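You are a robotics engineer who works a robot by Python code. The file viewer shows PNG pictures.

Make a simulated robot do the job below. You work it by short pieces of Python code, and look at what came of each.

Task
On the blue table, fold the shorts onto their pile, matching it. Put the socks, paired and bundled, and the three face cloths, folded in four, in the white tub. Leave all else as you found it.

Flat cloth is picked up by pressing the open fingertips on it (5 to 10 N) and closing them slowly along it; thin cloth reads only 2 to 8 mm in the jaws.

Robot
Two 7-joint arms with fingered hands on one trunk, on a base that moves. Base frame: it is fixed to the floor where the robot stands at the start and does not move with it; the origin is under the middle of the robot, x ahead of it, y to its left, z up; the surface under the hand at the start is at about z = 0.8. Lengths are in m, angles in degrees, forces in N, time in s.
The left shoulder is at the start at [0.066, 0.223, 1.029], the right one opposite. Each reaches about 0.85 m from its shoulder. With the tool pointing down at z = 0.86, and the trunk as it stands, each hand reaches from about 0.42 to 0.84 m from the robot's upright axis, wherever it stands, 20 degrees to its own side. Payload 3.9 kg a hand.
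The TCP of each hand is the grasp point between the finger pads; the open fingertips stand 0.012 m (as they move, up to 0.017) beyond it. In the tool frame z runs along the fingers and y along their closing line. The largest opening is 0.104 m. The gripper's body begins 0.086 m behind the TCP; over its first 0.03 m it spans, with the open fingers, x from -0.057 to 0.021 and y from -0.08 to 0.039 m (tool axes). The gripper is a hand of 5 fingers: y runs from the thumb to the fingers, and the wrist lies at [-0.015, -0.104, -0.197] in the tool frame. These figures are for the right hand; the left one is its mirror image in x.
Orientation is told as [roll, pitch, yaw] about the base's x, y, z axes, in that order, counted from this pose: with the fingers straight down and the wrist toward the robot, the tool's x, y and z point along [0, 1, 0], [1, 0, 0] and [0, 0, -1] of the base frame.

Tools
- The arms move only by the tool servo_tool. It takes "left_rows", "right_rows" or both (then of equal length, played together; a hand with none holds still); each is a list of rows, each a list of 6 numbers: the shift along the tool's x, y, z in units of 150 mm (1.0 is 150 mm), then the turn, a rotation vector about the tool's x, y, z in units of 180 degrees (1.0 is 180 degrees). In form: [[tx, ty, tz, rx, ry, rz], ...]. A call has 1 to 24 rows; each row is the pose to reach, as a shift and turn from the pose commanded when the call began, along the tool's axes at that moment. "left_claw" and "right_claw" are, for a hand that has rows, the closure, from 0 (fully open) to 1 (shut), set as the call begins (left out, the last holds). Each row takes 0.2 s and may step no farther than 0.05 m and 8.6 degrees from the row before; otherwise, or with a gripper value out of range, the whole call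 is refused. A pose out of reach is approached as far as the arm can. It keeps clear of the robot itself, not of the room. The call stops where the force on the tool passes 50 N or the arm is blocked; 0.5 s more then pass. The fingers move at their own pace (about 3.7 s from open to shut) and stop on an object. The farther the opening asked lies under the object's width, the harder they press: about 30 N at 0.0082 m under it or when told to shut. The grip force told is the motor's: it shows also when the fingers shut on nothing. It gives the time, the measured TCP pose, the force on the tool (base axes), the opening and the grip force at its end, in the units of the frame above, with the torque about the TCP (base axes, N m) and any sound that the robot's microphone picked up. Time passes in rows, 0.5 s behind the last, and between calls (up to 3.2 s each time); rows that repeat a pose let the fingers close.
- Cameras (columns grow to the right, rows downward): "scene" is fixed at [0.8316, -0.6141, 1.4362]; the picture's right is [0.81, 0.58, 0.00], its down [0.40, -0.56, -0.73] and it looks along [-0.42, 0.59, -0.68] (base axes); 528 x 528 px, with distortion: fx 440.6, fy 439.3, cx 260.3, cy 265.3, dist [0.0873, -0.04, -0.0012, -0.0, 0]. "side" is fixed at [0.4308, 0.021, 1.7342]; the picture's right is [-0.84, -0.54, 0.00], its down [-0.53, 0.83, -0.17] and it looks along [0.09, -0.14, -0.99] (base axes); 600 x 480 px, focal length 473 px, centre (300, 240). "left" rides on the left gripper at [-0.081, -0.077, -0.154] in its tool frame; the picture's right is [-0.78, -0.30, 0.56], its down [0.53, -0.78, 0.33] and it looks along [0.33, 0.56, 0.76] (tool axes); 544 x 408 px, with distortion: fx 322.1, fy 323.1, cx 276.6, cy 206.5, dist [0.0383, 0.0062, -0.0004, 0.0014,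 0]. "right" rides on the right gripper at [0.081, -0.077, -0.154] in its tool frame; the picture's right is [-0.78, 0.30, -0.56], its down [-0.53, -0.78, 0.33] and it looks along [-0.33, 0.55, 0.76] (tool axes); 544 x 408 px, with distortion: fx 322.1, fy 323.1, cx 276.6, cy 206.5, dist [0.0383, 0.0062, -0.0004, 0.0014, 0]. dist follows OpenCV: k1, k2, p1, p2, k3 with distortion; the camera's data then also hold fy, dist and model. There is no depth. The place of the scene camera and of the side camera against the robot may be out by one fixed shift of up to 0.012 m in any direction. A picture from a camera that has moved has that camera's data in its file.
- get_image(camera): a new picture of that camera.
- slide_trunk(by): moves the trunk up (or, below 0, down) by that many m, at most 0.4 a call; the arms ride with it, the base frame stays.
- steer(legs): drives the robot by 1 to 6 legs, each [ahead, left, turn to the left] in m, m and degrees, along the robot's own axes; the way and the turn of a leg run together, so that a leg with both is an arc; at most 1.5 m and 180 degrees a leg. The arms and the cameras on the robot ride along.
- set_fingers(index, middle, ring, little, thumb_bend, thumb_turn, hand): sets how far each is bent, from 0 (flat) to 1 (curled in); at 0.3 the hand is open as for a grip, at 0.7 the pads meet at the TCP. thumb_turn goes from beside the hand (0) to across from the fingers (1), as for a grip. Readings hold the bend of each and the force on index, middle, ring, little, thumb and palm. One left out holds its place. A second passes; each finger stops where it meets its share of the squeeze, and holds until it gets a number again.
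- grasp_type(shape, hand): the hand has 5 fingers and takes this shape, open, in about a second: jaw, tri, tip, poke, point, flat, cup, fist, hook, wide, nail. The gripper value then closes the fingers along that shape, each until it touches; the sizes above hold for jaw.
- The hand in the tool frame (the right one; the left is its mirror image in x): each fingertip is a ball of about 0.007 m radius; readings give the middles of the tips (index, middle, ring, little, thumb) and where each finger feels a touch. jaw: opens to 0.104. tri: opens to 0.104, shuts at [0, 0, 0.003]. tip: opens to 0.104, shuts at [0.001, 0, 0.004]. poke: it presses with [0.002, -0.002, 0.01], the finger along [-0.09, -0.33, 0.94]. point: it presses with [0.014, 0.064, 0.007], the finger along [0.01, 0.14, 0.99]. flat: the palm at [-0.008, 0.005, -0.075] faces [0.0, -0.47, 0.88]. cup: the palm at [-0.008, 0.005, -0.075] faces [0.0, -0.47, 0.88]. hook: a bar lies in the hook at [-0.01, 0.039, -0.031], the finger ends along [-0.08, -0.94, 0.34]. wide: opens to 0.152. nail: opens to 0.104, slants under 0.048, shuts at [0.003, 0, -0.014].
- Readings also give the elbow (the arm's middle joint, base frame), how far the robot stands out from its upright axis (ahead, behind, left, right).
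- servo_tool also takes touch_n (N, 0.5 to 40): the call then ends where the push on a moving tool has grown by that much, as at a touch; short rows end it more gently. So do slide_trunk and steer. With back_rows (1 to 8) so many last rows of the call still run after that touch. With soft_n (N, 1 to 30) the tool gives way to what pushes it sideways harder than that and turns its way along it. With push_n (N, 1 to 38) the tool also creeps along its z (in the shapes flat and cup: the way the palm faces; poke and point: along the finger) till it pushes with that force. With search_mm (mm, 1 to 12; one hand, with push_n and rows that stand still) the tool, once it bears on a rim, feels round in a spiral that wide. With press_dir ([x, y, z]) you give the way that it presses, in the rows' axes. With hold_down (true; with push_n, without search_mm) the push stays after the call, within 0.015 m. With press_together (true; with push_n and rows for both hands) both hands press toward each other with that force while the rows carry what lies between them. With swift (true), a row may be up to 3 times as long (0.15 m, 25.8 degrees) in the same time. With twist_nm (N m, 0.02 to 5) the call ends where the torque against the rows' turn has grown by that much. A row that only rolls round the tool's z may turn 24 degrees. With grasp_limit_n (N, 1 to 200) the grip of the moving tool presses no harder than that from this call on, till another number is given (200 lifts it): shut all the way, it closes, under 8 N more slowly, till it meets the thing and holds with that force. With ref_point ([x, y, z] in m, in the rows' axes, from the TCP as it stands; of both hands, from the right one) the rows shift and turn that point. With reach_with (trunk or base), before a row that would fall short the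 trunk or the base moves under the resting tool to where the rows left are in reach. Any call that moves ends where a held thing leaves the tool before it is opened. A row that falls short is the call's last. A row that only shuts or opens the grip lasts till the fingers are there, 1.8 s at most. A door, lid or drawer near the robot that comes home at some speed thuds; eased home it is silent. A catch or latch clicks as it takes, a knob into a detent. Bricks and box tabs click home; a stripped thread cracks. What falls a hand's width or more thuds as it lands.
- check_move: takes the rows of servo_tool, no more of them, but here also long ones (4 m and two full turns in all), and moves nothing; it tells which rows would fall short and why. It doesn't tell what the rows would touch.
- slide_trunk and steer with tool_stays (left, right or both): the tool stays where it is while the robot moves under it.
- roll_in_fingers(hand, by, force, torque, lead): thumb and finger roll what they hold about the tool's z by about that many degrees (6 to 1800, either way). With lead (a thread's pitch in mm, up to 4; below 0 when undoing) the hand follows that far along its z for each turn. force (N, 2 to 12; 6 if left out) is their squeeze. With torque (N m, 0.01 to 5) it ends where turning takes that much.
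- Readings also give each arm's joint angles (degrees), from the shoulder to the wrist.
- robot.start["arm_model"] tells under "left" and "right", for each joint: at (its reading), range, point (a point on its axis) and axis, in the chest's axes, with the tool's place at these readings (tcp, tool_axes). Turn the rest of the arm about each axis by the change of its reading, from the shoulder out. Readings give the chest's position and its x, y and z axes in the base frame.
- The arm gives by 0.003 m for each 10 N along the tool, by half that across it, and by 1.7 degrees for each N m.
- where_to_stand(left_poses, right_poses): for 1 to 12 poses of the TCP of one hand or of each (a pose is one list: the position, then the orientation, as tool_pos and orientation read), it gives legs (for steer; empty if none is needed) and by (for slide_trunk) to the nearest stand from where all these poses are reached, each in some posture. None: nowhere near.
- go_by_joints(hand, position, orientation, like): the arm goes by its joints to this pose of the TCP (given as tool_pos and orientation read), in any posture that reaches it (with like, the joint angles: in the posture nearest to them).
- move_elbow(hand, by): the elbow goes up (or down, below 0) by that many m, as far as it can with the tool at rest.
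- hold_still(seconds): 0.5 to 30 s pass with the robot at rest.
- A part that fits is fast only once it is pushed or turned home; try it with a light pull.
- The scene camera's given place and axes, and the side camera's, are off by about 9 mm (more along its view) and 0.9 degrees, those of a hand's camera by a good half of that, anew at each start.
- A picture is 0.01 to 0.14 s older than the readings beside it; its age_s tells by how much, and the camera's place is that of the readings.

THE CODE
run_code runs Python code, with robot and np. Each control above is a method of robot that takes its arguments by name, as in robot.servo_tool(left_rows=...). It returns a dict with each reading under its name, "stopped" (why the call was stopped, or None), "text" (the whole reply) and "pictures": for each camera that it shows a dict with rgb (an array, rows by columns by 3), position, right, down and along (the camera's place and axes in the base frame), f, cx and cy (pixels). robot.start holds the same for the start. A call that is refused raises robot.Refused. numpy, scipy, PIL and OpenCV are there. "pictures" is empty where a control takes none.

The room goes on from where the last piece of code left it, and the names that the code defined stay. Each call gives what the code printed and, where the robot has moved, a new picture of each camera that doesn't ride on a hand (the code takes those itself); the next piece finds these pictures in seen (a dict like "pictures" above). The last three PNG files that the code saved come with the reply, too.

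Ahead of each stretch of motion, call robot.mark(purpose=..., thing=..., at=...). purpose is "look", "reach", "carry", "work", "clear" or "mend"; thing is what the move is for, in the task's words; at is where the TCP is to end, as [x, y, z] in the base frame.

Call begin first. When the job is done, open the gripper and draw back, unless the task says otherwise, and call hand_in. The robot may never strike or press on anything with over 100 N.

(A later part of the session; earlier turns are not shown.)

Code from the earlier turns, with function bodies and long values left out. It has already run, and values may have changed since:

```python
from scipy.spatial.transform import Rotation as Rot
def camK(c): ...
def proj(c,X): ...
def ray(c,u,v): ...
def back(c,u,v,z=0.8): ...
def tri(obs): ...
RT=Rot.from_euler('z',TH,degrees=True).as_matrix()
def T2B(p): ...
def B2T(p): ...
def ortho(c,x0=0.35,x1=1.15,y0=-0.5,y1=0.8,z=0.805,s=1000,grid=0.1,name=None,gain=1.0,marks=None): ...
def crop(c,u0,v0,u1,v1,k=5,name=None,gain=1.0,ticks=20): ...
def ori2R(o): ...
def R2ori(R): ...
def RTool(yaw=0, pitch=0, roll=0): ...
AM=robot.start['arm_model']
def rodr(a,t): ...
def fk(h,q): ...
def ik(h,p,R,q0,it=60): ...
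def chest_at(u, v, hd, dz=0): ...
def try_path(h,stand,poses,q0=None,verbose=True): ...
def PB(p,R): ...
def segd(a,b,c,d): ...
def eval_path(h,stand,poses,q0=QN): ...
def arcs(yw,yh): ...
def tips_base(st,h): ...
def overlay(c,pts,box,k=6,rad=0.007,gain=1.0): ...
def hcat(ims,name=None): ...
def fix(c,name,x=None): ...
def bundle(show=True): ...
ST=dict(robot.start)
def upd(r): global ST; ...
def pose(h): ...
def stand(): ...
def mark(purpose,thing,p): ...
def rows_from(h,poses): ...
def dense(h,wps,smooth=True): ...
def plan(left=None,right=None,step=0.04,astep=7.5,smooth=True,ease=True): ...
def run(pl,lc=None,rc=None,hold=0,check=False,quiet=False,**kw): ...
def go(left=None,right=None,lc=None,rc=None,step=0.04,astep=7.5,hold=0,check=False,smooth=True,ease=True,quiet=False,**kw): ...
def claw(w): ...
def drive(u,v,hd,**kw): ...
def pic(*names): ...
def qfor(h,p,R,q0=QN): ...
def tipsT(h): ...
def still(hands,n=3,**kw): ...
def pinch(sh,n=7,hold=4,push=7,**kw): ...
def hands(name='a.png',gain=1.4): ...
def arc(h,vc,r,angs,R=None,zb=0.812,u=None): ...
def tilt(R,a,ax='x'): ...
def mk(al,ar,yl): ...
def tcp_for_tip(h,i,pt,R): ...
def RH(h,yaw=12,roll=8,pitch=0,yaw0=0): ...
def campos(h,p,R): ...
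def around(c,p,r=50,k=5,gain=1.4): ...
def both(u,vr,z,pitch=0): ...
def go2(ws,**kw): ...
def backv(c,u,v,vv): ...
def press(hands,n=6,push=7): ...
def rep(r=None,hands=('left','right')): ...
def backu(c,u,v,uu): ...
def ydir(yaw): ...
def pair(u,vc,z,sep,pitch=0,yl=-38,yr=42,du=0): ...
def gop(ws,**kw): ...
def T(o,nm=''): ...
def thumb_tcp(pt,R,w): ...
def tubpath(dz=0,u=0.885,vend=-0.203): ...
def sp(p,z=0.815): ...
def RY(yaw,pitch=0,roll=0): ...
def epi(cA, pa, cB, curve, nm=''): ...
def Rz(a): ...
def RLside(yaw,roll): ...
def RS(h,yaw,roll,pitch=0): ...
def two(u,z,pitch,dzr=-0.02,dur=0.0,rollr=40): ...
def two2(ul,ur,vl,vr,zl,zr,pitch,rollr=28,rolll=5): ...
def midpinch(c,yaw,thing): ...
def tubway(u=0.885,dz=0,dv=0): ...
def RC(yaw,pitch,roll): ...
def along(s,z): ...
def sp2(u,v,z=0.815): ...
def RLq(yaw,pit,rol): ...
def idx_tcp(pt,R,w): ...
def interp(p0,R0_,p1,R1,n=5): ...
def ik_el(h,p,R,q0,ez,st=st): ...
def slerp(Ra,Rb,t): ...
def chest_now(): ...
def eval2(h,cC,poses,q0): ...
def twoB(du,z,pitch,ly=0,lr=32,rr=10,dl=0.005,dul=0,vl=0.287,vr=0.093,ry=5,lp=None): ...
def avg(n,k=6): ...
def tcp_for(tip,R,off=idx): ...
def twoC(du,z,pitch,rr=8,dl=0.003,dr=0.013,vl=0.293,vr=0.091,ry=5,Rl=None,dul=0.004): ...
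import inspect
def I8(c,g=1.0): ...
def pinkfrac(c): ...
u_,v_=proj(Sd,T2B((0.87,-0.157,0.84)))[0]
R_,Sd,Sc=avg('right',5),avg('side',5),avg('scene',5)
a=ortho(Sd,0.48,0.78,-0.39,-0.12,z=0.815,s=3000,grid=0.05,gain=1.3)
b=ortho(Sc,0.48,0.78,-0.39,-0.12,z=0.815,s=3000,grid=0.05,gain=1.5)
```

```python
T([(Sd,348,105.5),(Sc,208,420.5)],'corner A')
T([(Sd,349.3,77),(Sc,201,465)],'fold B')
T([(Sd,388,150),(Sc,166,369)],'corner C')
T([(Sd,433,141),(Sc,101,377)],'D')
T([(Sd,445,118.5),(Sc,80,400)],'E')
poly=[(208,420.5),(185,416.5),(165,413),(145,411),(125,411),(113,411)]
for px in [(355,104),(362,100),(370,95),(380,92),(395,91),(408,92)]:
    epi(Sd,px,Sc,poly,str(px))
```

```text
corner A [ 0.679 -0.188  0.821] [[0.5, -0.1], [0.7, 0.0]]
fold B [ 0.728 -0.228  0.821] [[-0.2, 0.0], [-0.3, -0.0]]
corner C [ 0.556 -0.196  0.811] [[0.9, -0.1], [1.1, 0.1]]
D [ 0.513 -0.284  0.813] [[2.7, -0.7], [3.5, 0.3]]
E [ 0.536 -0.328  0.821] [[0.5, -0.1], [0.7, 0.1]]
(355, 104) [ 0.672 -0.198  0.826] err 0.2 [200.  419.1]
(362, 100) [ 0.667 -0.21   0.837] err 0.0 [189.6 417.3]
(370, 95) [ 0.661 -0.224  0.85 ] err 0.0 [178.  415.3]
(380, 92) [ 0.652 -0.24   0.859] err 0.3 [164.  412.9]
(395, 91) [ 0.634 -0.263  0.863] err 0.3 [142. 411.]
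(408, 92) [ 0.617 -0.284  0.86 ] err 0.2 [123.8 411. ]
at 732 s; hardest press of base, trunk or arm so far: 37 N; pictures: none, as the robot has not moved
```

```python
Rx=lambda a:Rot.from_euler('x',a,degrees=True).as_matrix()
Ry=lambda a:Rot.from_euler('y',a,degrees=True).as_matrix()
RG=Rz(-40)@Rx(-15)@RTool(0,-43)
G0=np.array([0.690,-0.220,0.840]);hd=np.array([np.cos(np.radians(-40)),np.sin(np.radians(-40)),0])
Rl0=pose('left')[1]
WL=[((0.64,0.2,0.97),slerp(Rl0,RG,0.55)),((0.64,-0.09,0.90),slerp(Rl0,RG,0.92)),(G0-0.04*hd+np.array([0,0,0.008]),RG)]
o=eval2('left',chest_now(),[(np.array(p),R) for p,R in WL+[(G0,RG)]],ST['left_joint angles']);print(o[0])
if o[1] is not None:
    for a,b in zip(o[1],o[2]): print(np.round(a[3],2),np.round(a[5],2),np.round(b))
WR=[((0.78,-0.16,0.99),RTool(32,-5)),((0.78,-0.19,1.03),RTool(36,-8)),((0.78,-0.21,1.05),RTool(38,-10))]
o=eval2('right',chest_now(),[(np.array(p),R) for p,R in WR],ST['right_joint angles']);print(o[0])
print(np.round(RG,2)); print(chest_now())
```

```text
-2.739469514282408
31.427287455498032
[[ 0.62  0.67  0.4 ]
 [ 0.74 -0.33 -0.58]
 [-0.26  0.66 -0.71]]
(array([0.23497411, 0.06342063, 1.0388    ]), array([[ 9.23069980e-01, -3.38695758e-01,  1.81986256e-01],
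       [ 3.32418805e-01,  9.40897483e-01,  6.51605135e-02],
       [-1.93300000e-01,  3.00000000e-04,  9.81100000e-01]]))
at 732 s; hardest press of base, trunk or arm so far: 37 N; pictures: none, as the robot has not moved
```

```python
cc=chest_now()
for yaw in (-20,-30,-40,-50,-60):
    row=[]
    for pit in (-35,-45,-55,-62):
        Rt=Rz(yaw)@Rx(-15)@RTool(0,pit)
        o=eval2('left',cc,[(np.array((0.64,0.2,0.97)),slerp(Rl0,Rt,0.55)),(np.array((0.64,-0.02,0.90)),slerp(Rl0,Rt,0.92)),(G0,Rt)],ST['left_joint angles'])
        row.append('%.1f'%o[0]+('' if o[1] is None else ' elb%s q%s'%(np.round(o[1][-1][3],2),np.round(o[2][-1]).astype(int)[:4])))
    print(yaw,row)
print(AM['left']['_r'].tolist())
for yaw in (-20,-10,0,10,20):
    row=[]
    for pit in (10,0,-15,-30):
        Rt=RTool(yaw,pit)
        o=eval2('right',cc,[(np.array((0.73,-0.18,0.92)),slerp(pose('right')[1],Rt,0.6)),(G0,Rt)],ST['right_joint angles'])
        row.append('%.1f'%o[0]+('' if o[1] is None else ' elb%s'%(np.round(o[1][-1][3],2))))
    print('R',yaw,row)
```

```text
-20 ['-13.7', '-12.9', '-12.4', '-12.6']
-30 ['-8.5', '-7.2', '-6.6', '-6.9']
-40 ['-4.3', '-2.4', '-1.8', '-2.2']
-50 ['-1.6', '2.6 elb[0.47 0.25 0.86] q[ 67 -20 -84  77]', '2.8 elb[0.44 0.23 0.82] q[ 54 -20 -79  77]', '-1.2']
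-60 ['-0.9', '3.7 elb[0.49 0.26 0.89] q[ 73 -19 -86  72]', '4.1 elb[0.45 0.25 0.84] q[ 60 -19 -80  72]', '3.0 elb[0.42 0.23 0.8 ] q[ 51 -20 -74  71]']
[[-66.0, 170.0], [-23.0, 147.0], [-147.0, 147.0], [2.0, 144.0], [-164.0, 164.0], [-115.0, 115.0], [-172.0, 172.0]]
R -20 ['10.4 elb[ 0.43 -0.45  1.04]', '3.1 elb[ 0.42 -0.45  1.04]', '-7.1', '-2.7']
R -10 ['11.1 elb[ 0.42 -0.45  1.04]', '3.8 elb[ 0.4  -0.46  1.04]', '-6.8', '-1.5']
R 0 ['12.2 elb[ 0.41 -0.45  1.04]', '5.3 elb[ 0.38 -0.46  1.04]', '-4.7', '-9.4']
R 10 ['13.8 elb[ 0.41 -0.46  1.04]', '7.6 elb[ 0.37 -0.46  1.04]', '-1.3', '-4.5']
R 20 ['15.7 elb[ 0.4  -0.46  1.04]', '10.5 elb[ 0.36 -0.46  1.04]', '4.9 elb[ 0.31 -0.46  1.04]', '3.2 elb[ 0.26 -0.45  1.01]']
at 732 s; hardest press of base, trunk or arm so far: 37 N; pictures: none, as the robot has not moved
```

```python
s0=stand();c0,C0=chest_now()
def chest_at2(u,v,hd):
    Q=Rz(hd-s0[2]);return np.array([u,v,0])+Q@(c0-np.array([s0[0],s0[1],0])),Q@C0
for st in [(s0[0],s0[1],5),(s0[0],s0[1],0),(s0[0],s0[1],-5)]:
    cc=chest_at2(*st);row=[]
    for yaw,pit in ((-35,-43),(-45,-43)):
        Rt=Rz(yaw)@Rx(-15)@RTool(0,pit)
        o=eval2('left',cc,[(np.array((0.68,0.2,0.97)),slerp(Rl0,Rt,0.55)),(np.array((0.64,-0.02,0.90)),slerp(Rl0,Rt,0.92)),(G0,Rt)],ST['left_joint angles'])
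        row.append('%.1f'%o[0]+('' if o[1] is None else ' elb%s q%s'%(np.round(o[1][-1][3],2),np.round(o[2][-1]).astype(int)[:4])))
    print(np.round(st,3),row)
    for vv in (0.16,0.22,0.28):
        o=eval2('right',cc,[(np.array((0.78,0.05,0.92)),RTool(60)),(np.array((0.76,0.1,0.82)),RTool(90)),(np.array((0.76,vv-0.04,0.92)),RTool(90,30)),(np.array((0.76,vv,0.843)),RTool(85,24))],ST['right_joint angles']);print('   2nd fold to',vv,round(o[0],1))
```

```text
[0.206 0.052 5.   ] ['9.1 elb[0.53 0.23 0.86] q[ 68 -10 -84  91]', '12.0 elb[0.53 0.25 0.86] q[ 69  -6 -82  91]']
   2nd fold to 0.16 22.7
   2nd fold to 0.22 10.6
   2nd fold to 0.28 -13.4
[0.206 0.052 0.   ] ['5.3 elb[0.55 0.23 0.86] q[ 68  -5 -83  95]', '8.2 elb[0.55 0.25 0.86] q[ 69  -1 -81  96]']
   2nd fold to 0.16 14.7
   2nd fold to 0.22 -1.9
   2nd fold to 0.28 -18.5
[ 0.206  0.052 -5.   ] ['2.0 elb[0.57 0.23 0.86] q[ 68   0 -83 100]', '4.3 elb[0.57 0.25 0.86] q[ 69   4 -81 100]']
   2nd fold to 0.16 5.0
   2nd fold to 0.22 -10.2
   2nd fold to 0.28 -15.1
at 732 s; hardest press of base, trunk or arm so far: 37 N; pictures: none, as the robot has not moved
```

```python
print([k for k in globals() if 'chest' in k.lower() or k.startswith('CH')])
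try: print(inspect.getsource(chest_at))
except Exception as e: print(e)
Rr0=pose('right')[1];pr0=pose('right')[0]
def RGr(yaw,pit,rl=15): return Rz(yaw)@Rx(-rl)@RTool(0,pit)
for dz in (0.10,0.16):
    cc=(c0+np.array([0,0,dz]),C0)
    for yaw in (-15,-30,-45):
        row=[]
        for pit in (-25,-35,-45):
            Rt=RGr(yaw,pit)
            o=eval2('right',cc,[(np.array((0.74,-0.12,0.98+dz/2)),slerp(Rr0,Rt,0.35)),(np.array((0.69,-0.15,0.92)),slerp(Rr0,Rt,0.7)),(G0-0.035*Rz(yaw)[:,0]+np.array([0,0,0.008]),Rt),(G0,Rt)],ST['right_joint angles'])
            row.append('%.1f'%o[0]+('' if o[1] is None else ' elb%s q%s'%(np.round(o[1][-1][3],2),np.round(o[2][-1]).astype(int))))
        print(dz,yaw,row)
for yaw,pit in ((-30,-35),(-45,-35)):
    Rt=RGr(yaw,pit);ori=R2ori(RT@Rt)
    print(robot.where_to_stand(right_poses=[list(map(float,T2B(G0-0.035*Rz(yaw)[:,0])))+list(map(float,ori))])['text'])
```

```text
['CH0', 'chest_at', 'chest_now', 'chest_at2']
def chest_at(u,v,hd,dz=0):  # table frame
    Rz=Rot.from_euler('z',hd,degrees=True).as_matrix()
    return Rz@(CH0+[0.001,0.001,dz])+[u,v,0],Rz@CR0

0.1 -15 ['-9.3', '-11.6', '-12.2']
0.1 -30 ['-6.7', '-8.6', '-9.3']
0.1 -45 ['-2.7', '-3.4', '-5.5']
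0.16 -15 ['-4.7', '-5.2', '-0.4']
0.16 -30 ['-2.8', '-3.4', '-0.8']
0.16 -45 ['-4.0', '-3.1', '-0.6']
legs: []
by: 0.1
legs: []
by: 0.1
at 732 s; hardest press of base, trunk or arm so far: 37 N; pictures: scene, side
```

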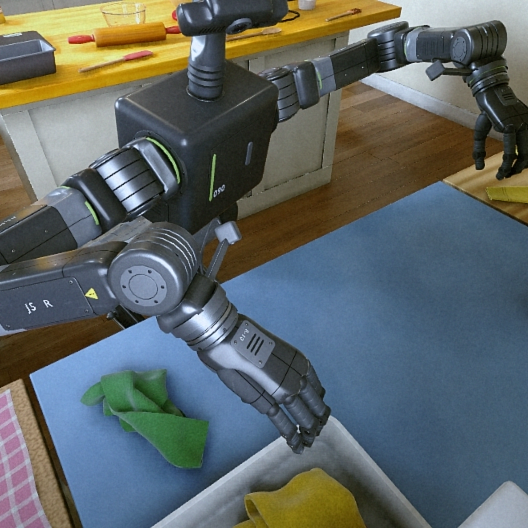

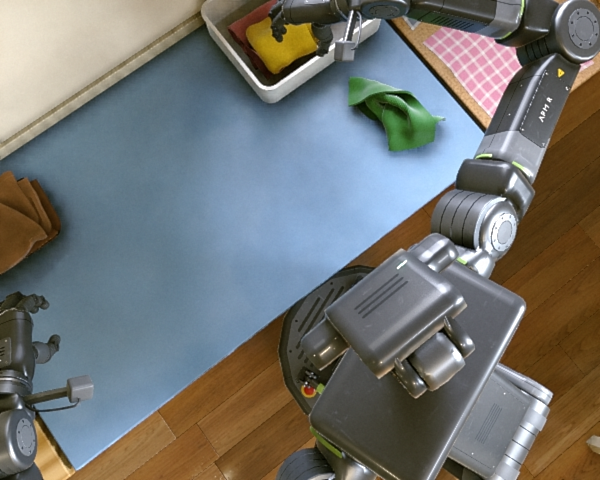

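```python
def swivel(h,cc,p,R,seed):
    c,C=cc;lo,hi=AM[h]['_r'].T;out=[]
    for q1 in (60,80,100,120,140):
        for q3 in (-130,-110,-90,-70,-50):
            q=np.array(seed,float);q[0]=q1;q[2]=q3
            q,e,pts=ik(h,C.T@(np.array(p)-c),C.T@R,q,it=60)
            if e<2e-3:
                m=min(np.minimum(q-lo,hi-q).min(),q[3]-20);P_=pts@C.T+c
                out.append((P_[3][2],m,np.round(P_[3],2),np.round(q).astype(int)))
    return out
seed=[70,-5,-84,85,40,-20,30]
Gt=np.array([0.686,-0.215,0.838])
for hdg,dz in ((19.7,0),(19.7,0.1),(8,0),(8,0.1),(0,0),(0,0.1)):
    c,C=chest_at2(s0[0],s0[1],hdg);cc=(c+np.array([0,0,dz]),C)
    for yaw,pit in ((-35,-35),(-45,-35),(-55,-35),(-45,-45)):
        o=[a for a in swivel('left',cc,Gt,Rz(yaw)@Rx(-15)@RTool(0,pit),seed) if a[1]>4]
        o.sort(key=lambda a:-a[0])
        print(hdg,dz,yaw,pit,None if not o else ('m%.0f'%o[0][1],o[0][2].tolist(),o[0][3].tolist()))
```

```text
19.7 0 -35 -35 None
19.7 0 -45 -35 None
19.7 0 -55 -35 None
19.7 0 -45 -45 None
19.7 0.1 -35 -35 None
19.7 0.1 -45 -35 None
19.7 0.1 -55 -35 None
19.7 0.1 -45 -45 None
8 0 -35 -35 ('m10', [0.54, 0.23, 0.9], [76, -13, -87, 90, 2, -57, 84])
8 0 -45 -35 ('m14', [0.55, 0.26, 0.91], [79, -9, -87, 89, 10, -44, 78])
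8 0 -55 -35 ('m16', [0.55, 0.27, 0.93], [82, -7, -88, 86, 22, -31, 68])
8 0 -45 -45 ('m15', [0.52, 0.26, 0.86], [68, -8, -84, 90, -10, -42, 82])
8 0.1 -35 -35 ('m11', [0.49, 0.23, 0.92], [60, -12, -87, 81, -13, -47, 83])
8 0.1 -45 -35 ('m14', [0.5, 0.25, 0.94], [63, -9, -87, 80, -4, -35, 76])
8 0.1 -55 -35 ('m16', [0.52, 0.26, 0.96], [68, -7, -89, 77, 10, -22, 66])
8 0.1 -45 -45 ('m15', [0.47, 0.25, 0.9], [53, -8, -83, 79, -28, -30, 85])
0 0 -35 -35 ('m19', [0.57, 0.23, 0.9], [77, -4, -86, 96, 0, -63, 87])
0 0 -45 -35 ('m23', [0.58, 0.26, 0.91], [78, 0, -86, 96, 7, -50, 81])
0 0 -55 -35 ('m26', [0.58, 0.27, 0.92], [81, 3, -86, 93, 17, -36, 72])
0 0 -45 -45 ('m23', [0.55, 0.26, 0.85], [68, 0, -83, 97, -12, -48, 84])
0 0.1 -35 -35 ('m19', [0.52, 0.23, 0.92], [61, -4, -86, 88, -15, -53, 86])
0 0.1 -45 -35 ('m23', [0.53, 0.25, 0.93], [63, 0, -86, 87, -7, -40, 80])
0 0.1 -55 -35 ('m25', [0.55, 0.27, 0.95], [67, 2, -86, 85, 4, -27, 71])
0 0.1 -45 -45 ('m23', [0.5, 0.26, 0.89], [54, 0, -81, 87, -29, -36, 88])
at 732 s; hardest press of base, trunk or arm so far: 37 N; pictures: none, as the robot has not moved
```

```python
def ik0(h,p,R,q0,it=50):
    q=np.array(q0,float);lo,hi=AM[h]['_r'].T
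    for k in range(it):
        x,Rx_,pts,axs=fk(h,q)
        e=np.r_[p-x,0.3*Rot.from_matrix(R@Rx_.T).as_rotvec()]
        if np.linalg.norm(e)<2e-4:break
        J=np.vstack([np.cross(axs,x-pts).T,0.3*axs.T])
        dq=J.T@np.linalg.solve(J@J.T+1e-4*np.eye(6),e)
        dq*=min(1,0.3/(np.abs(dq).max()+1e-9))
        q=np.clip(q+np.degrees(dq),lo+2,hi-2)
    return q,np.linalg.norm(e),pts
def swivel(h,cc,p,R,seed):
    c,C=cc;lo,hi=AM[h]['_r'].T;out=[]
    for q1 in (60,80,100,120,140):
        for q3 in (-120,-90,-60):
            q=np.array(seed,float);q[0]=q1;q[2]=q3
            q,e,pts=ik0(h,C.T@(np.array(p)-c),C.T@R,q)
            if e<1e-3:
                m=min(np.minimum(q-lo,hi-q).min(),q[3]-20);P_=pts@C.T+c
                out.append((P_[3][2],m,np.round(P_[3],2),np.round(q).astype(int)))
    return out
for hdg,dz in ((19.7,0),(19.7,0.1),(8,0),(0,0)):
    c,C=chest_at2(s0[0],s0[1],hdg);cc=(c+np.array([0,0,dz]),C)
    for yaw,pit in ((-35,-40),(-45,-40),(-55,-40)):
        o=[a for a in swivel('left',cc,Gt,Rz(yaw)@Rx(-15)@RTool(0,pit),seed) if a[1]>1.5]
        o.sort(key=lambda a:-a[0])
        print(hdg,dz,yaw,pit,[('m%.0f'%a[1],a[2].tolist()) for a in o[::3]])
```

```text
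19.7 0 -35 -40 []
19.7 0 -45 -40 [('m2', [0.5, 0.25, 0.92]), ('m2', [0.48, 0.25, 0.88])]
19.7 0 -55 -40 [('m4', [0.5, 0.26, 0.92]), ('m4', [0.5, 0.26, 0.9]), ('m3', [0.48, 0.25, 0.88]), ('m3', [0.48, 0.25, 0.87]), ('m2', [0.47, 0.24, 0.85])]
19.7 0.1 -35 -40 []
19.7 0.1 -45 -40 [('m2', [0.46, 0.24, 0.94]), ('m2', [0.44, 0.23, 0.92])]
19.7 0.1 -55 -40 [('m3', [0.47, 0.25, 0.95]), ('m3', [0.46, 0.24, 0.94]), ('m3', [0.45, 0.24, 0.94]), ('m3', [0.45, 0.24, 0.93]), ('m3', [0.44, 0.24, 0.92])]
8 0 -35 -40 [('m10', [0.55, 0.24, 0.91]), ('m10', [0.51, 0.23, 0.85]), ('m8', [0.48, 0.21, 0.81]), ('m6', [0.46, 0.2, 0.8]), ('m2', [0.42, 0.18, 0.78])]
8 0 -45 -40 [('m15', [0.55, 0.26, 0.91]), ('m13', [0.52, 0.25, 0.85]), ('m12', [0.49, 0.24, 0.83]), ('m11', [0.48, 0.23, 0.81]), ('m8', [0.46, 0.21, 0.79])]
8 0 -55 -40 [('m17', [0.55, 0.27, 0.91]), ('m16', [0.53, 0.27, 0.87]), ('m16', [0.52, 0.26, 0.85]), ('m15', [0.51, 0.26, 0.84]), ('m13', [0.49, 0.24, 0.82])]
0 0 -35 -40 [('m19', [0.58, 0.23, 0.91]), ('m17', [0.53, 0.23, 0.83]), ('m15', [0.5, 0.21, 0.8]), ('m13', [0.48, 0.2, 0.79]), ('m8', [0.44, 0.18, 0.77])]
0 0 -45 -40 [('m23', [0.58, 0.26, 0.9]), ('m21', [0.54, 0.25, 0.84]), ('m20', [0.52, 0.24, 0.82]), ('m18', [0.51, 0.23, 0.8]), ('m15', [0.48, 0.21, 0.78])]
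0 0 -55 -40 [('m26', [0.58, 0.28, 0.9]), ('m25', [0.55, 0.27, 0.86]), ('m24', [0.54, 0.26, 0.84]), ('m23', [0.53, 0.26, 0.83]), ('m21', [0.51, 0.25, 0.81])]
at 732 s; hardest press of base, trunk or arm so far: 37 N; pictures: none, as the robot has not moved
```

```python
def pathik(h,cc,W,q0):
    pl=plan(**{h:W})[h];c,C=cc;q=np.array(q0,float);lo,hi=AM[h]['_r'].T;m=1e9;ez=[]
    for p,R in pl:
        q,e,pts=ik0(h,C.T@(p-c),C.T@R,q)
        if e>1e-3: return 'fail at',np.round(p,3),np.round(q)
        m=min(m,np.minimum(q-lo,hi-q).min());ez.append((pts@C.T+c)[3])
    return round(m,1),np.round(ez[-1],2),'min elb z %.2f'%min(a[2] for a in ez),np.round(q)
for yaw in (-45,-52):
    RG=Rz(yaw)@Rx(-15)@RTool(0,-38);hd=Rz(yaw)[:,0]
    WL=[((0.66,0.2,0.97),slerp(Rl0,RG,0.6)),((0.645,-0.07,0.90),slerp(Rl0,RG,0.95)),(Gt-0.04*hd+np.array([0,0,0.008]),RG),(Gt,RG)]
    print(yaw,pathik('left',chest_now(),WL,ST['left_joint angles']),pathik('left',chest_at2(s0[0],s0[1],8),WL,ST['left_joint angles']))
    go(left=WL,check=True,step=0.06)
```

```text
-45 ('fail at', array([ 0.686, -0.215,  0.838]), array([ 78., -21., -91.,  79.,   8., -35.,  79.])) (np.float64(10.8), array([0.55, 0.26, 0.93]), 'min elb z 0.92', array([ 82.,  -9., -92.,  90.,   3., -44.,  89.]))
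every row is in reach
left fingertips at the last pose, as now bent (base frame): [[0.58, -0.454, 0.853], [0.595, -0.447, 0.849], [0.609, -0.439, 0.848], [0.623, -0.426, 0.855], [0.559, -0.416, 0.82]]
-52 (np.float64(3.0), array([0.5 , 0.26, 0.92]), 'min elb z 0.91', array([ 79., -20., -90.,  77.,  18., -26.,  67.])) (np.float64(13.3), array([0.55, 0.27, 0.92]), 'min elb z 0.92', array([ 81.,  -7., -90.,  88.,   9., -34.,  79.]))
every row is in reach
left fingertips at the last pose, as now bent (base frame): [[0.577, -0.455, 0.853], [0.593, -0.45, 0.849], [0.608, -0.443, 0.848], [0.624, -0.432, 0.855], [0.561, -0.414, 0.82]]
at 732 s; hardest press of base, trunk or arm so far: 37 N; pictures: scene, side
```

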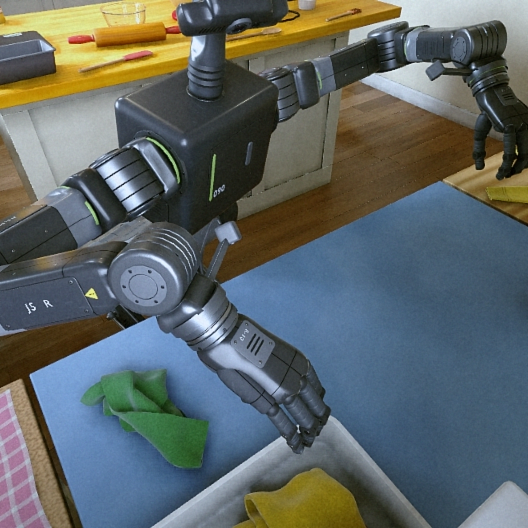

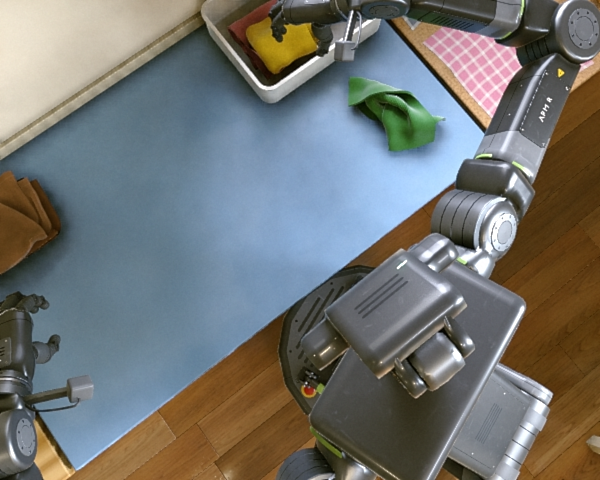

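```python
RG=Rz(-48)@Rx(-15)@RTool(0,-38);hd=Rz(-48)[:,0]
mark('reach','green face cloth',Gt)
WL=[((0.665,0.22,0.975),slerp(Rl0,RG,0.55)),((0.66,0.0,0.935),slerp(Rl0,RG,0.9)),((0.645,-0.13,0.885),RG)]
WR=[((0.78,-0.16,0.99),RTool(32,-5)),((0.785,-0.19,1.03),RTool(36,-8)),((0.79,-0.21,1.05),RTool(38,-10))]
go(left=WL,right=WR,lc=claw(0.04),rc=claw(0.04),step=0.04)
L,R_,Sd,Sc=avg('left',2),avg('right',3),avg('side',3),avg('scene',2)
hcat([I8(L,1.4),I8(R_,1.3),crop(Sd,215,0,345,105,5,gain=1.3)],'o1.png')
```

```text
> hardest press of base, trunk or arm so far: 37 N
  > stops so far: 1
left t=736.4 [ 0.6432 -0.1289  0.8855] rpy [-19.  -36.4 -36.5] F [0.3 0.4 1. ] w 0.0399 g 0.0 q [ 82  -4 -86 105  17 -42  73] elb [0.5  0.35 0.93]
right t=736.4 [ 0.7897 -0.2094  1.0496] rpy [ -0.1 -10.1  38. ] F [ 0.2  0.9 -0.7] w 0.0403 g 0.1 q [ 147   88 -100  102  101  -78   -1] elb [ 0.48 -0.43  1.05]
at 736 s; hardest press of base, trunk or arm so far: 37 N; pictures: scene, side, o1.png
```

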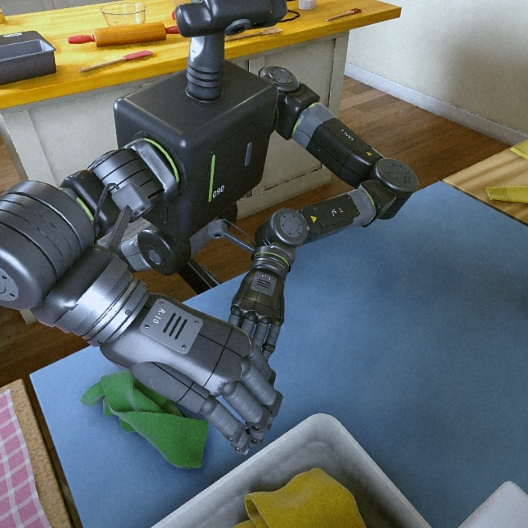

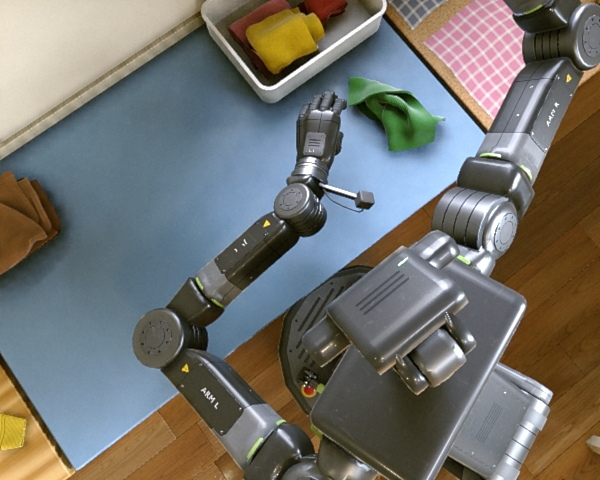

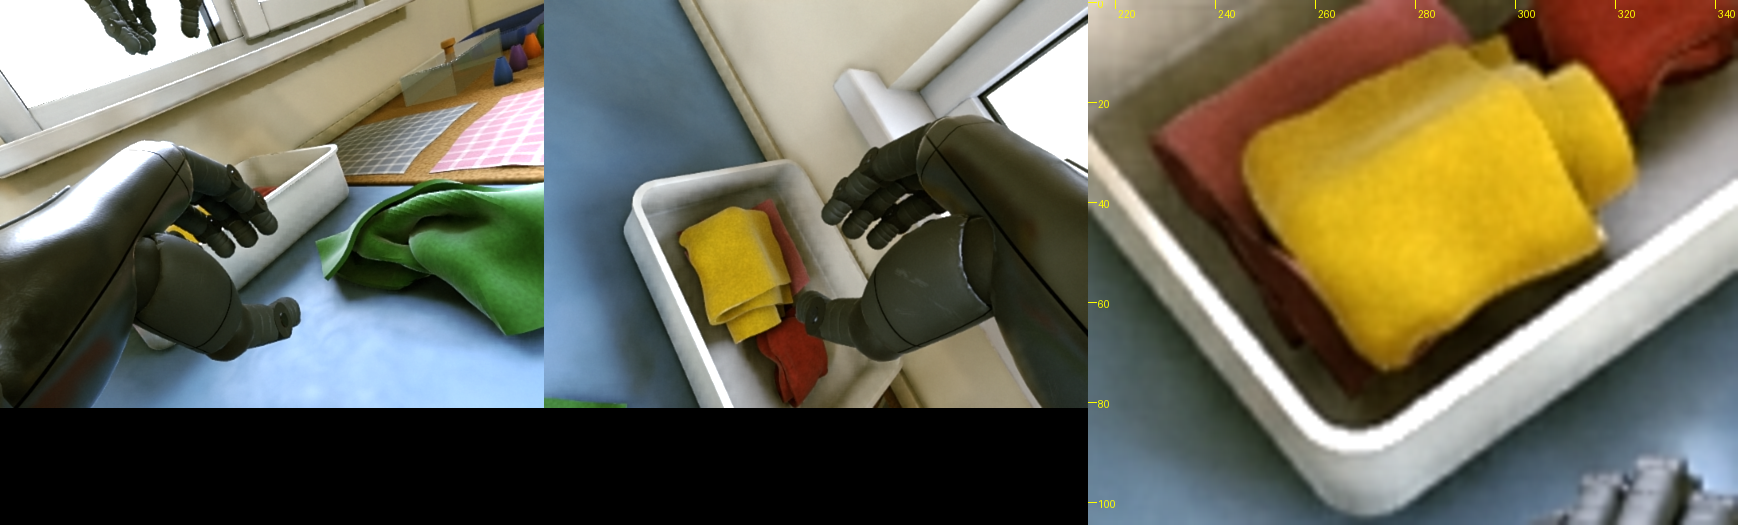

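```python
R_=avg('right',5);Sd=avg('side',5);L=avg('left',4)
hcat([crop(R_,120,185,300,365,5,gain=1.3),ortho(Sd,0.77,1.02,-0.33,-0.05,z=0.845,s=3200,grid=0.05,gain=1.2)],'o1.png')
crop(L,300,165,480,310,8,name='o2.png',gain=2.0)
print(np.round(B2T(L['position']),3),np.round(B2T(R_['position']),3))
```

```text
[ 0.493 -0.054  0.977] [ 0.665 -0.21   1.174]
at 736 s; hardest press of base, trunk or arm so far: 37 N; pictures: o1.png, o2.png
```

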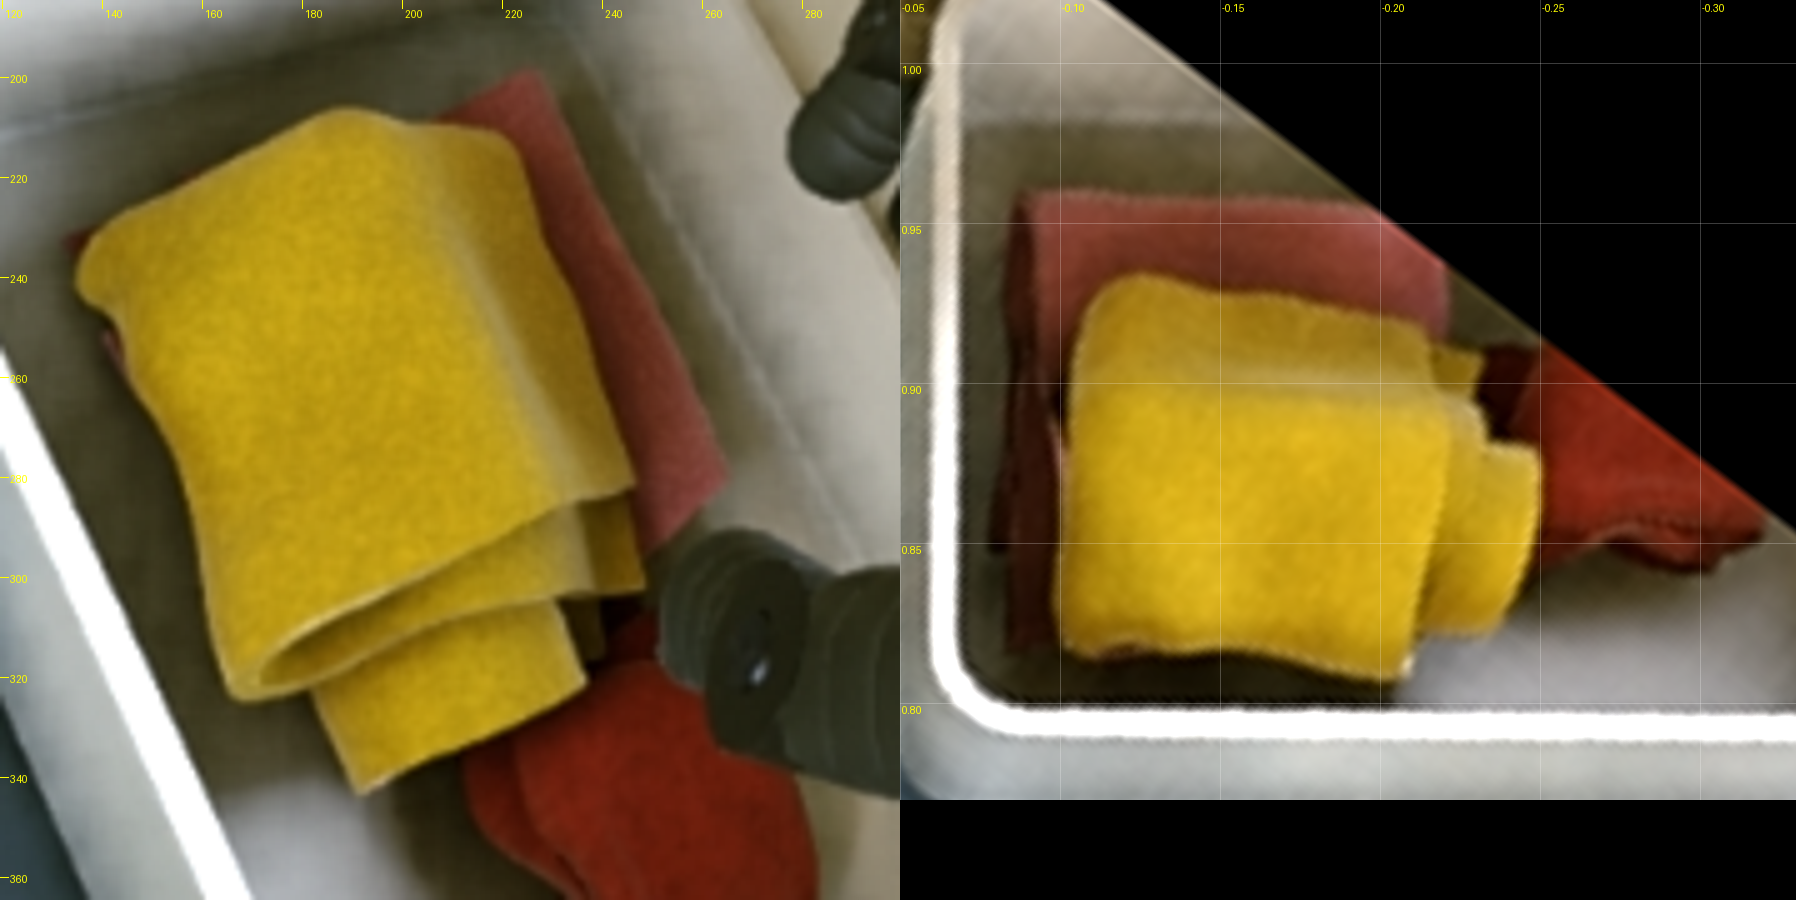

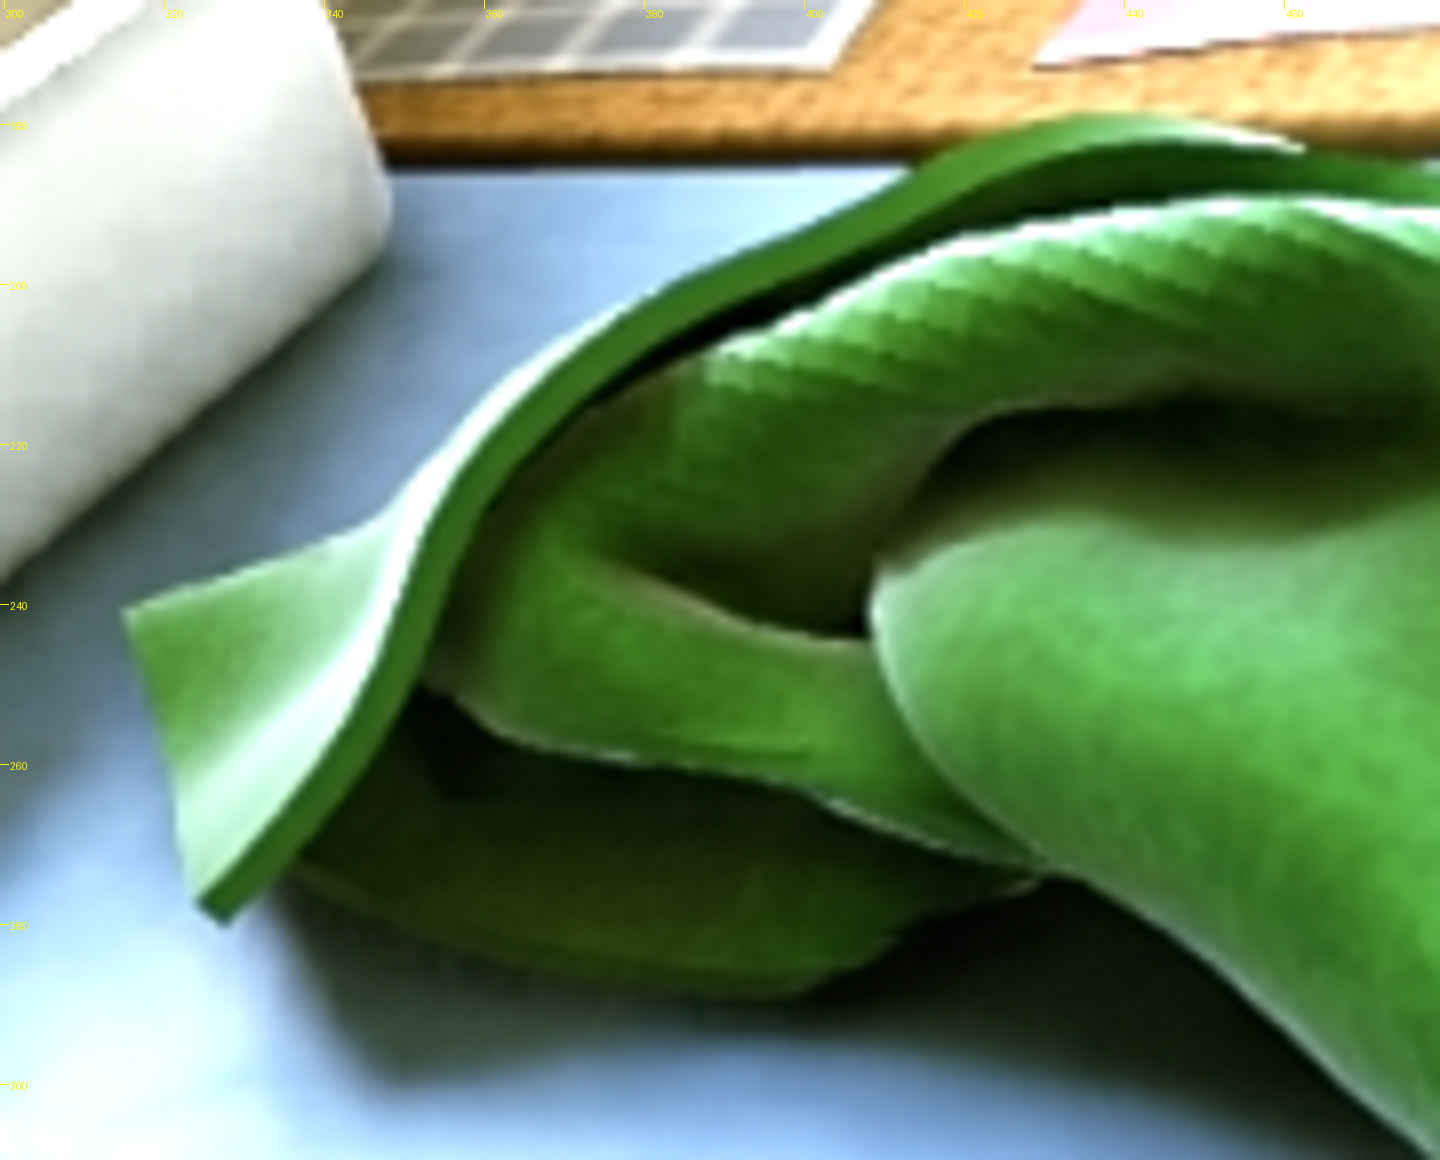

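```python
T([(Sd,348,105.5),(Sc,208,420.5),(L,326,278)],'corner A')
T([(Sd,349.3,77),(Sc,201,465),(L,315,241)],'fold B')
lip=[(364,99),(367,104),(372,110),(377,116),(381,122)]
for px in [(355,251),(365,257),(385,260),(405,266)]: epi(L,px,Sd,lip,'lip'+str(px))
low=[(355,105),(361,110),(367,116),(374,119)]
for px in [(337,272),(355,281),(380,288),(398,289)]: epi(L,px,Sd,low,'low'+str(px))
edge=[(348,105.5),(355,104),(362,100),(370,95),(380,92)]
for px in [(337,266),(346,252),(354,233),(368,215)]: epi(L,px,Sd,edge,'edge'+str(px))
print('yellow')
Rr=R_
for nm,r_,q in [('top far-right',(246,282),(0.917,-0.213)),('top crest',(229,286),(0.89,-0.221)),('low crest',(237,321),(0.879,-0.249)),('low crease',(191,343),(0.822,-0.236)),('far-left',(222,215),(0.934,-0.122)),('pink far-left',(226,199),(0.96,-0.093))]:
    s=proj(Sd,T2B((q[0],q[1],0.845)))[0];T([(Rr,*r_),(Sd,*s)],nm)
```

```text
corner A [ 0.678 -0.188  0.819] [[0.6, 0.7], [0.6, 0.6], [-1.0, -1.0]]
fold B [ 0.727 -0.229  0.82 ] [[-0.0, 0.4], [-0.5, 0.4], [-0.8, -0.3]]
lip(355, 251) [ 0.669 -0.221  0.823] err 0.0 [364.3  99.5]
lip(365, 257) [ 0.661 -0.221  0.818] err 0.1 [366.6 103.2]
lip(385, 260) [ 0.64  -0.22   0.821] err 0.4 [372.5 110.6]
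lip(405, 266) [ 0.625 -0.221  0.818] err 0.4 [377.4 116.6]
low(337, 272) [ 0.674 -0.199  0.817] err 2.9 [355. 105.]
low(355, 281) [ 0.669 -0.209  0.8  ] err 0.2 [358.3 107.8]
low(380, 288) [ 0.65  -0.214  0.794] err 0.3 [365.5 114.5]
low(398, 289) [ 0.637 -0.219  0.793] err 0.4 [371.2 117.8]
edge(337, 266) [ 0.673 -0.2    0.822] err 0.0 [355. 104.]
edge(346, 252) [ 0.669 -0.211  0.829] err 0.0 [361.  100.6]
edge(354, 233) [ 0.664 -0.222  0.841] err 0.0 [367.6  96.5]
edge(368, 215) [ 0.656 -0.236  0.851] err 0.5 [376.   93.2]
yellow
top far-right [ 0.913 -0.211  0.848] [[1.3, -0.3], [0.2, 0.9]]
top crest [ 0.869 -0.205  0.878] [[1.9, -0.6], [0.3, 1.1]]
low crest [ 0.87  -0.242  0.858] [[1.2, -0.4], [0.2, 0.7]]
low crease [ 0.82  -0.235  0.846] [[1.3, -0.9], [0.4, 0.6]]
far-left [ 0.93  -0.12   0.848] [[1.4, -0.3], [0.3, 1.0]]
pink far-left [ 0.964 -0.095  0.832] [[2.3, -0.5], [0.5, 1.7]]
at 736 s; hardest press of base, trunk or arm so far: 37 N; pictures: none, as the robot has not moved
```

```python
pl,Rl=pose('left');toff=Rl.T@(tipsT('left')[4]-pl);print(np.round(toff,4),np.round(RG,2))
St=np.array([0.677,-0.211,0.8145]);Gt=St-RG@toff;print(Gt)
d35=Rz(-35)[:,0]
Wp=[(Gt-0.045*d35+np.array([0,0.012,0.018]),RG),(Gt-0.026*d35+np.array([0,0,0.001]),RG)]
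print(pathik('left',chest_now(),Wp+[(Gt,RG)],ST['left_joint angles']))
mark('reach','green face cloth',Gt)
go(left=Wp,step=0.02)
print(np.round(tipsT('left'),4))
L,Sd,Sc=avg('left',2),avg('side',2),avg('scene',2)
hcat([crop(L,200,150,440,370,4,gain=1.8),around(Sc,(0.68,-0.21,0.83),55,6),around(Sd,(0.68,-0.21,0.83),40,6)],'o1.png')
```

```text
[-0.0002 -0.0278  0.0026] [[ 0.72  0.65  0.26]
 [ 0.65 -0.48 -0.59]
 [-0.26  0.59 -0.76]]
[ 0.69441696 -0.22264209  0.83295945]
('fail at', array([ 0.694, -0.223,  0.833]), array([ 77., -21., -90.,  75.,  12., -30.,  72.]))
  > hardest press of base, trunk or arm so far: 37 N
  > stops so far: 1
left t=738.0 [ 0.673  -0.2069  0.8333] rpy [-19.  -36.3 -36.5] F [-0.   0.6  1.2] w 0.0399 g 0.1 q [ 75 -18 -90  84  10 -34  72] elb [0.49 0.27 0.9 ]
[[ 0.6875 -0.2255  0.8484]
 [ 0.6992 -0.2152  0.8444]
 [ 0.7109 -0.2026  0.8424]
 [ 0.7207 -0.1869  0.8481]
 [ 0.6556 -0.1953  0.8149]]
at 738 s; hardest press of base, trunk or arm so far: 37 N; pictures: scene, side
```

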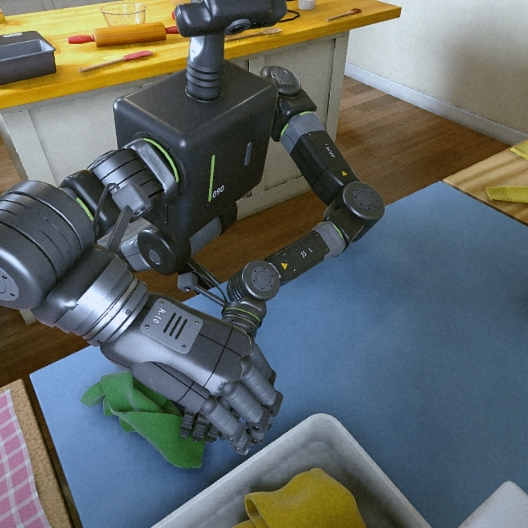

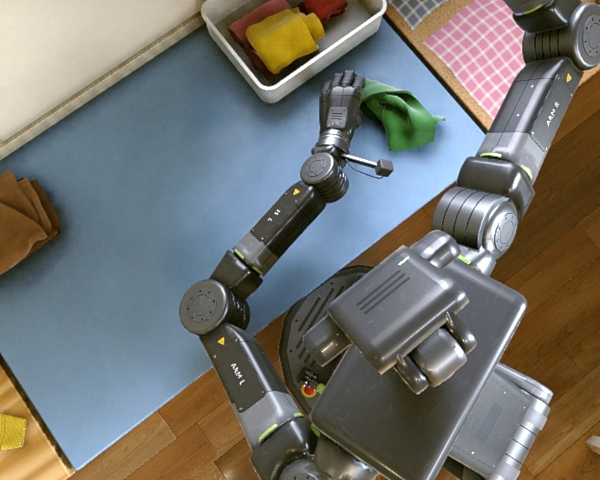

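```python
crop(L,200,150,440,370,5,gain=2.0,name='o1.png')
for yaw in (-48,-52,-55):
    Rt=Rz(yaw)@Rx(-15)@RTool(0,-38);G_=St-Rt@toff
    print(yaw,pathik('left',chest_now(),[(G_,Rt)],ST['left_joint angles']))
print(np.round(proj(L,T2B(St))[0]),np.round(proj(L,T2B(tipsT('left')[4]))[0]))
```

```text
-48 ('fail at', array([ 0.694, -0.223,  0.833]), array([ 77., -21., -90.,  75.,  12., -30.,  72.]))
-52 ('fail at', array([ 0.694, -0.224,  0.833]), array([ 80., -21., -92.,  73.,  17., -24.,  70.]))
-55 ('fail at', array([ 0.693, -0.225,  0.833]), array([ 82., -21., -94.,  72.,  22., -19.,  68.]))
[282. 282.] [287. 310.]
at 738 s; hardest press of base, trunk or arm so far: 37 N; pictures: o1.png
```

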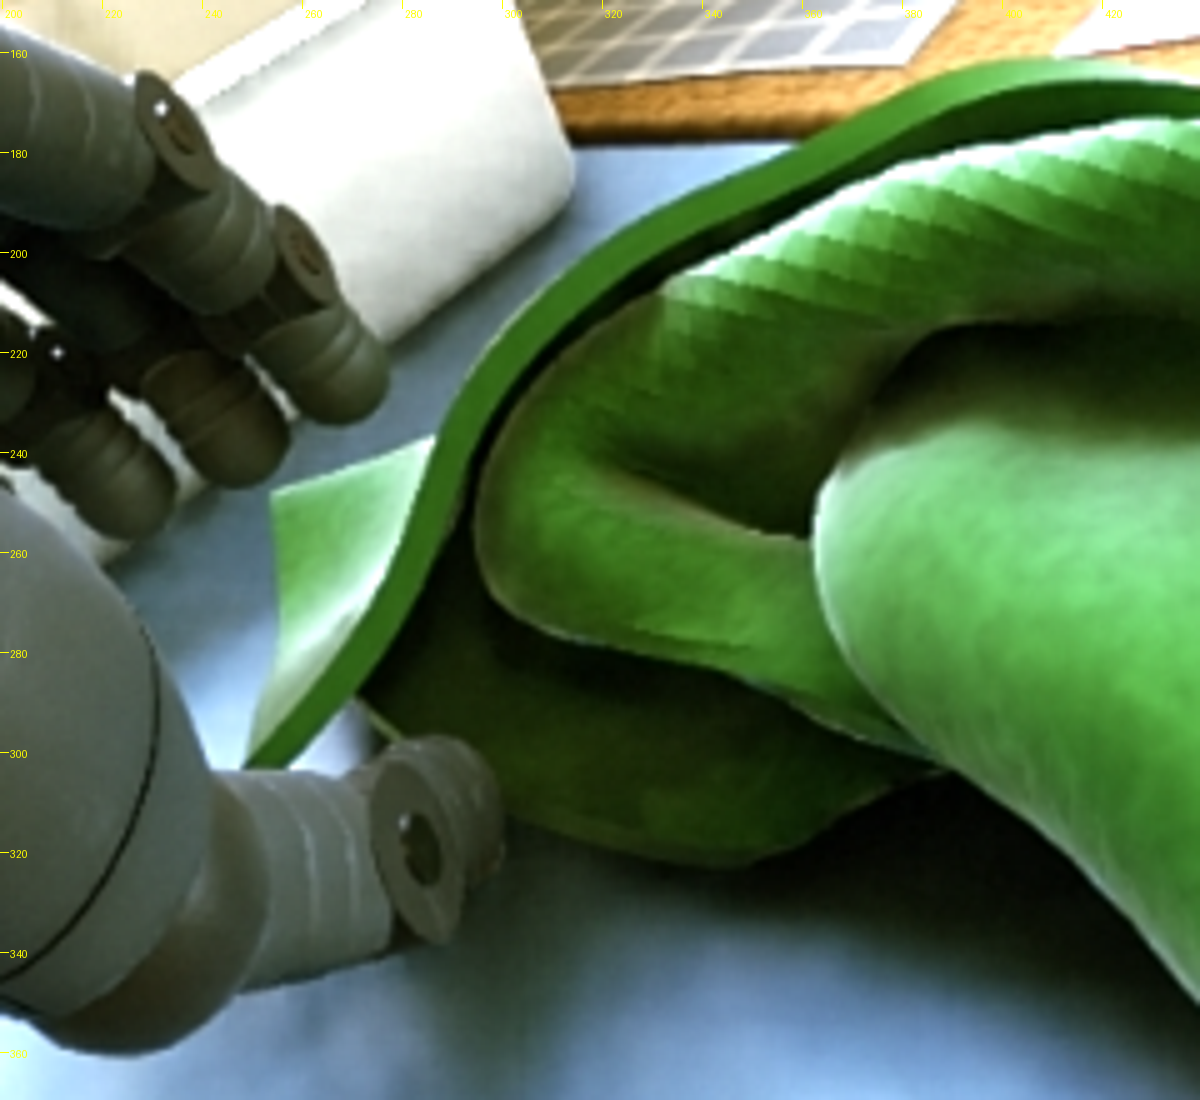

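```python
Rt=Rz(-51)@Rx(-15)@RTool(0,-39);G_=St-Rt@toff
a={'left_rows':rows_from('left',plan(left=[(G_,Rt)],step=0.009)['left'])}
tx=robot.check_move(**a)['text'];print(tx)
if tx.startswith('every row'):
    go(left=[(G_,Rt)],step=0.009)
    print(np.round(tipsT('left'),4))
    L=avg('left',2)
    crop(L,180,150,420,370,5,gain=2.0,name='o1.png')
```

```text
every row is in reach
left fingertips at the last pose, as now bent (base frame): [[0.584, -0.467, 0.849], [0.599, -0.462, 0.845], [0.614, -0.455, 0.845], [0.629, -0.443, 0.851], [0.567, -0.428, 0.815]]
  > hardest press of base, trunk or arm so far: 37 N
  > stops so far: 1
left t=739.3 [ 0.6949 -0.2237  0.8342] rpy [-18.6 -37.8 -39.5] F [-0.1  0.7  1.2] w 0.0399 g 0.0 q [ 78 -21 -90  75  13 -26  70] elb [0.5  0.25 0.91]
[[ 0.708  -0.2427  0.8499]
 [ 0.7203 -0.2331  0.846 ]
 [ 0.7327 -0.221   0.8441]
 [ 0.743  -0.2057  0.8499]
 [ 0.6784 -0.2114  0.8153]]
at 739 s; hardest press of base, trunk or arm so far: 37 N; pictures: scene, side, o1.png
```

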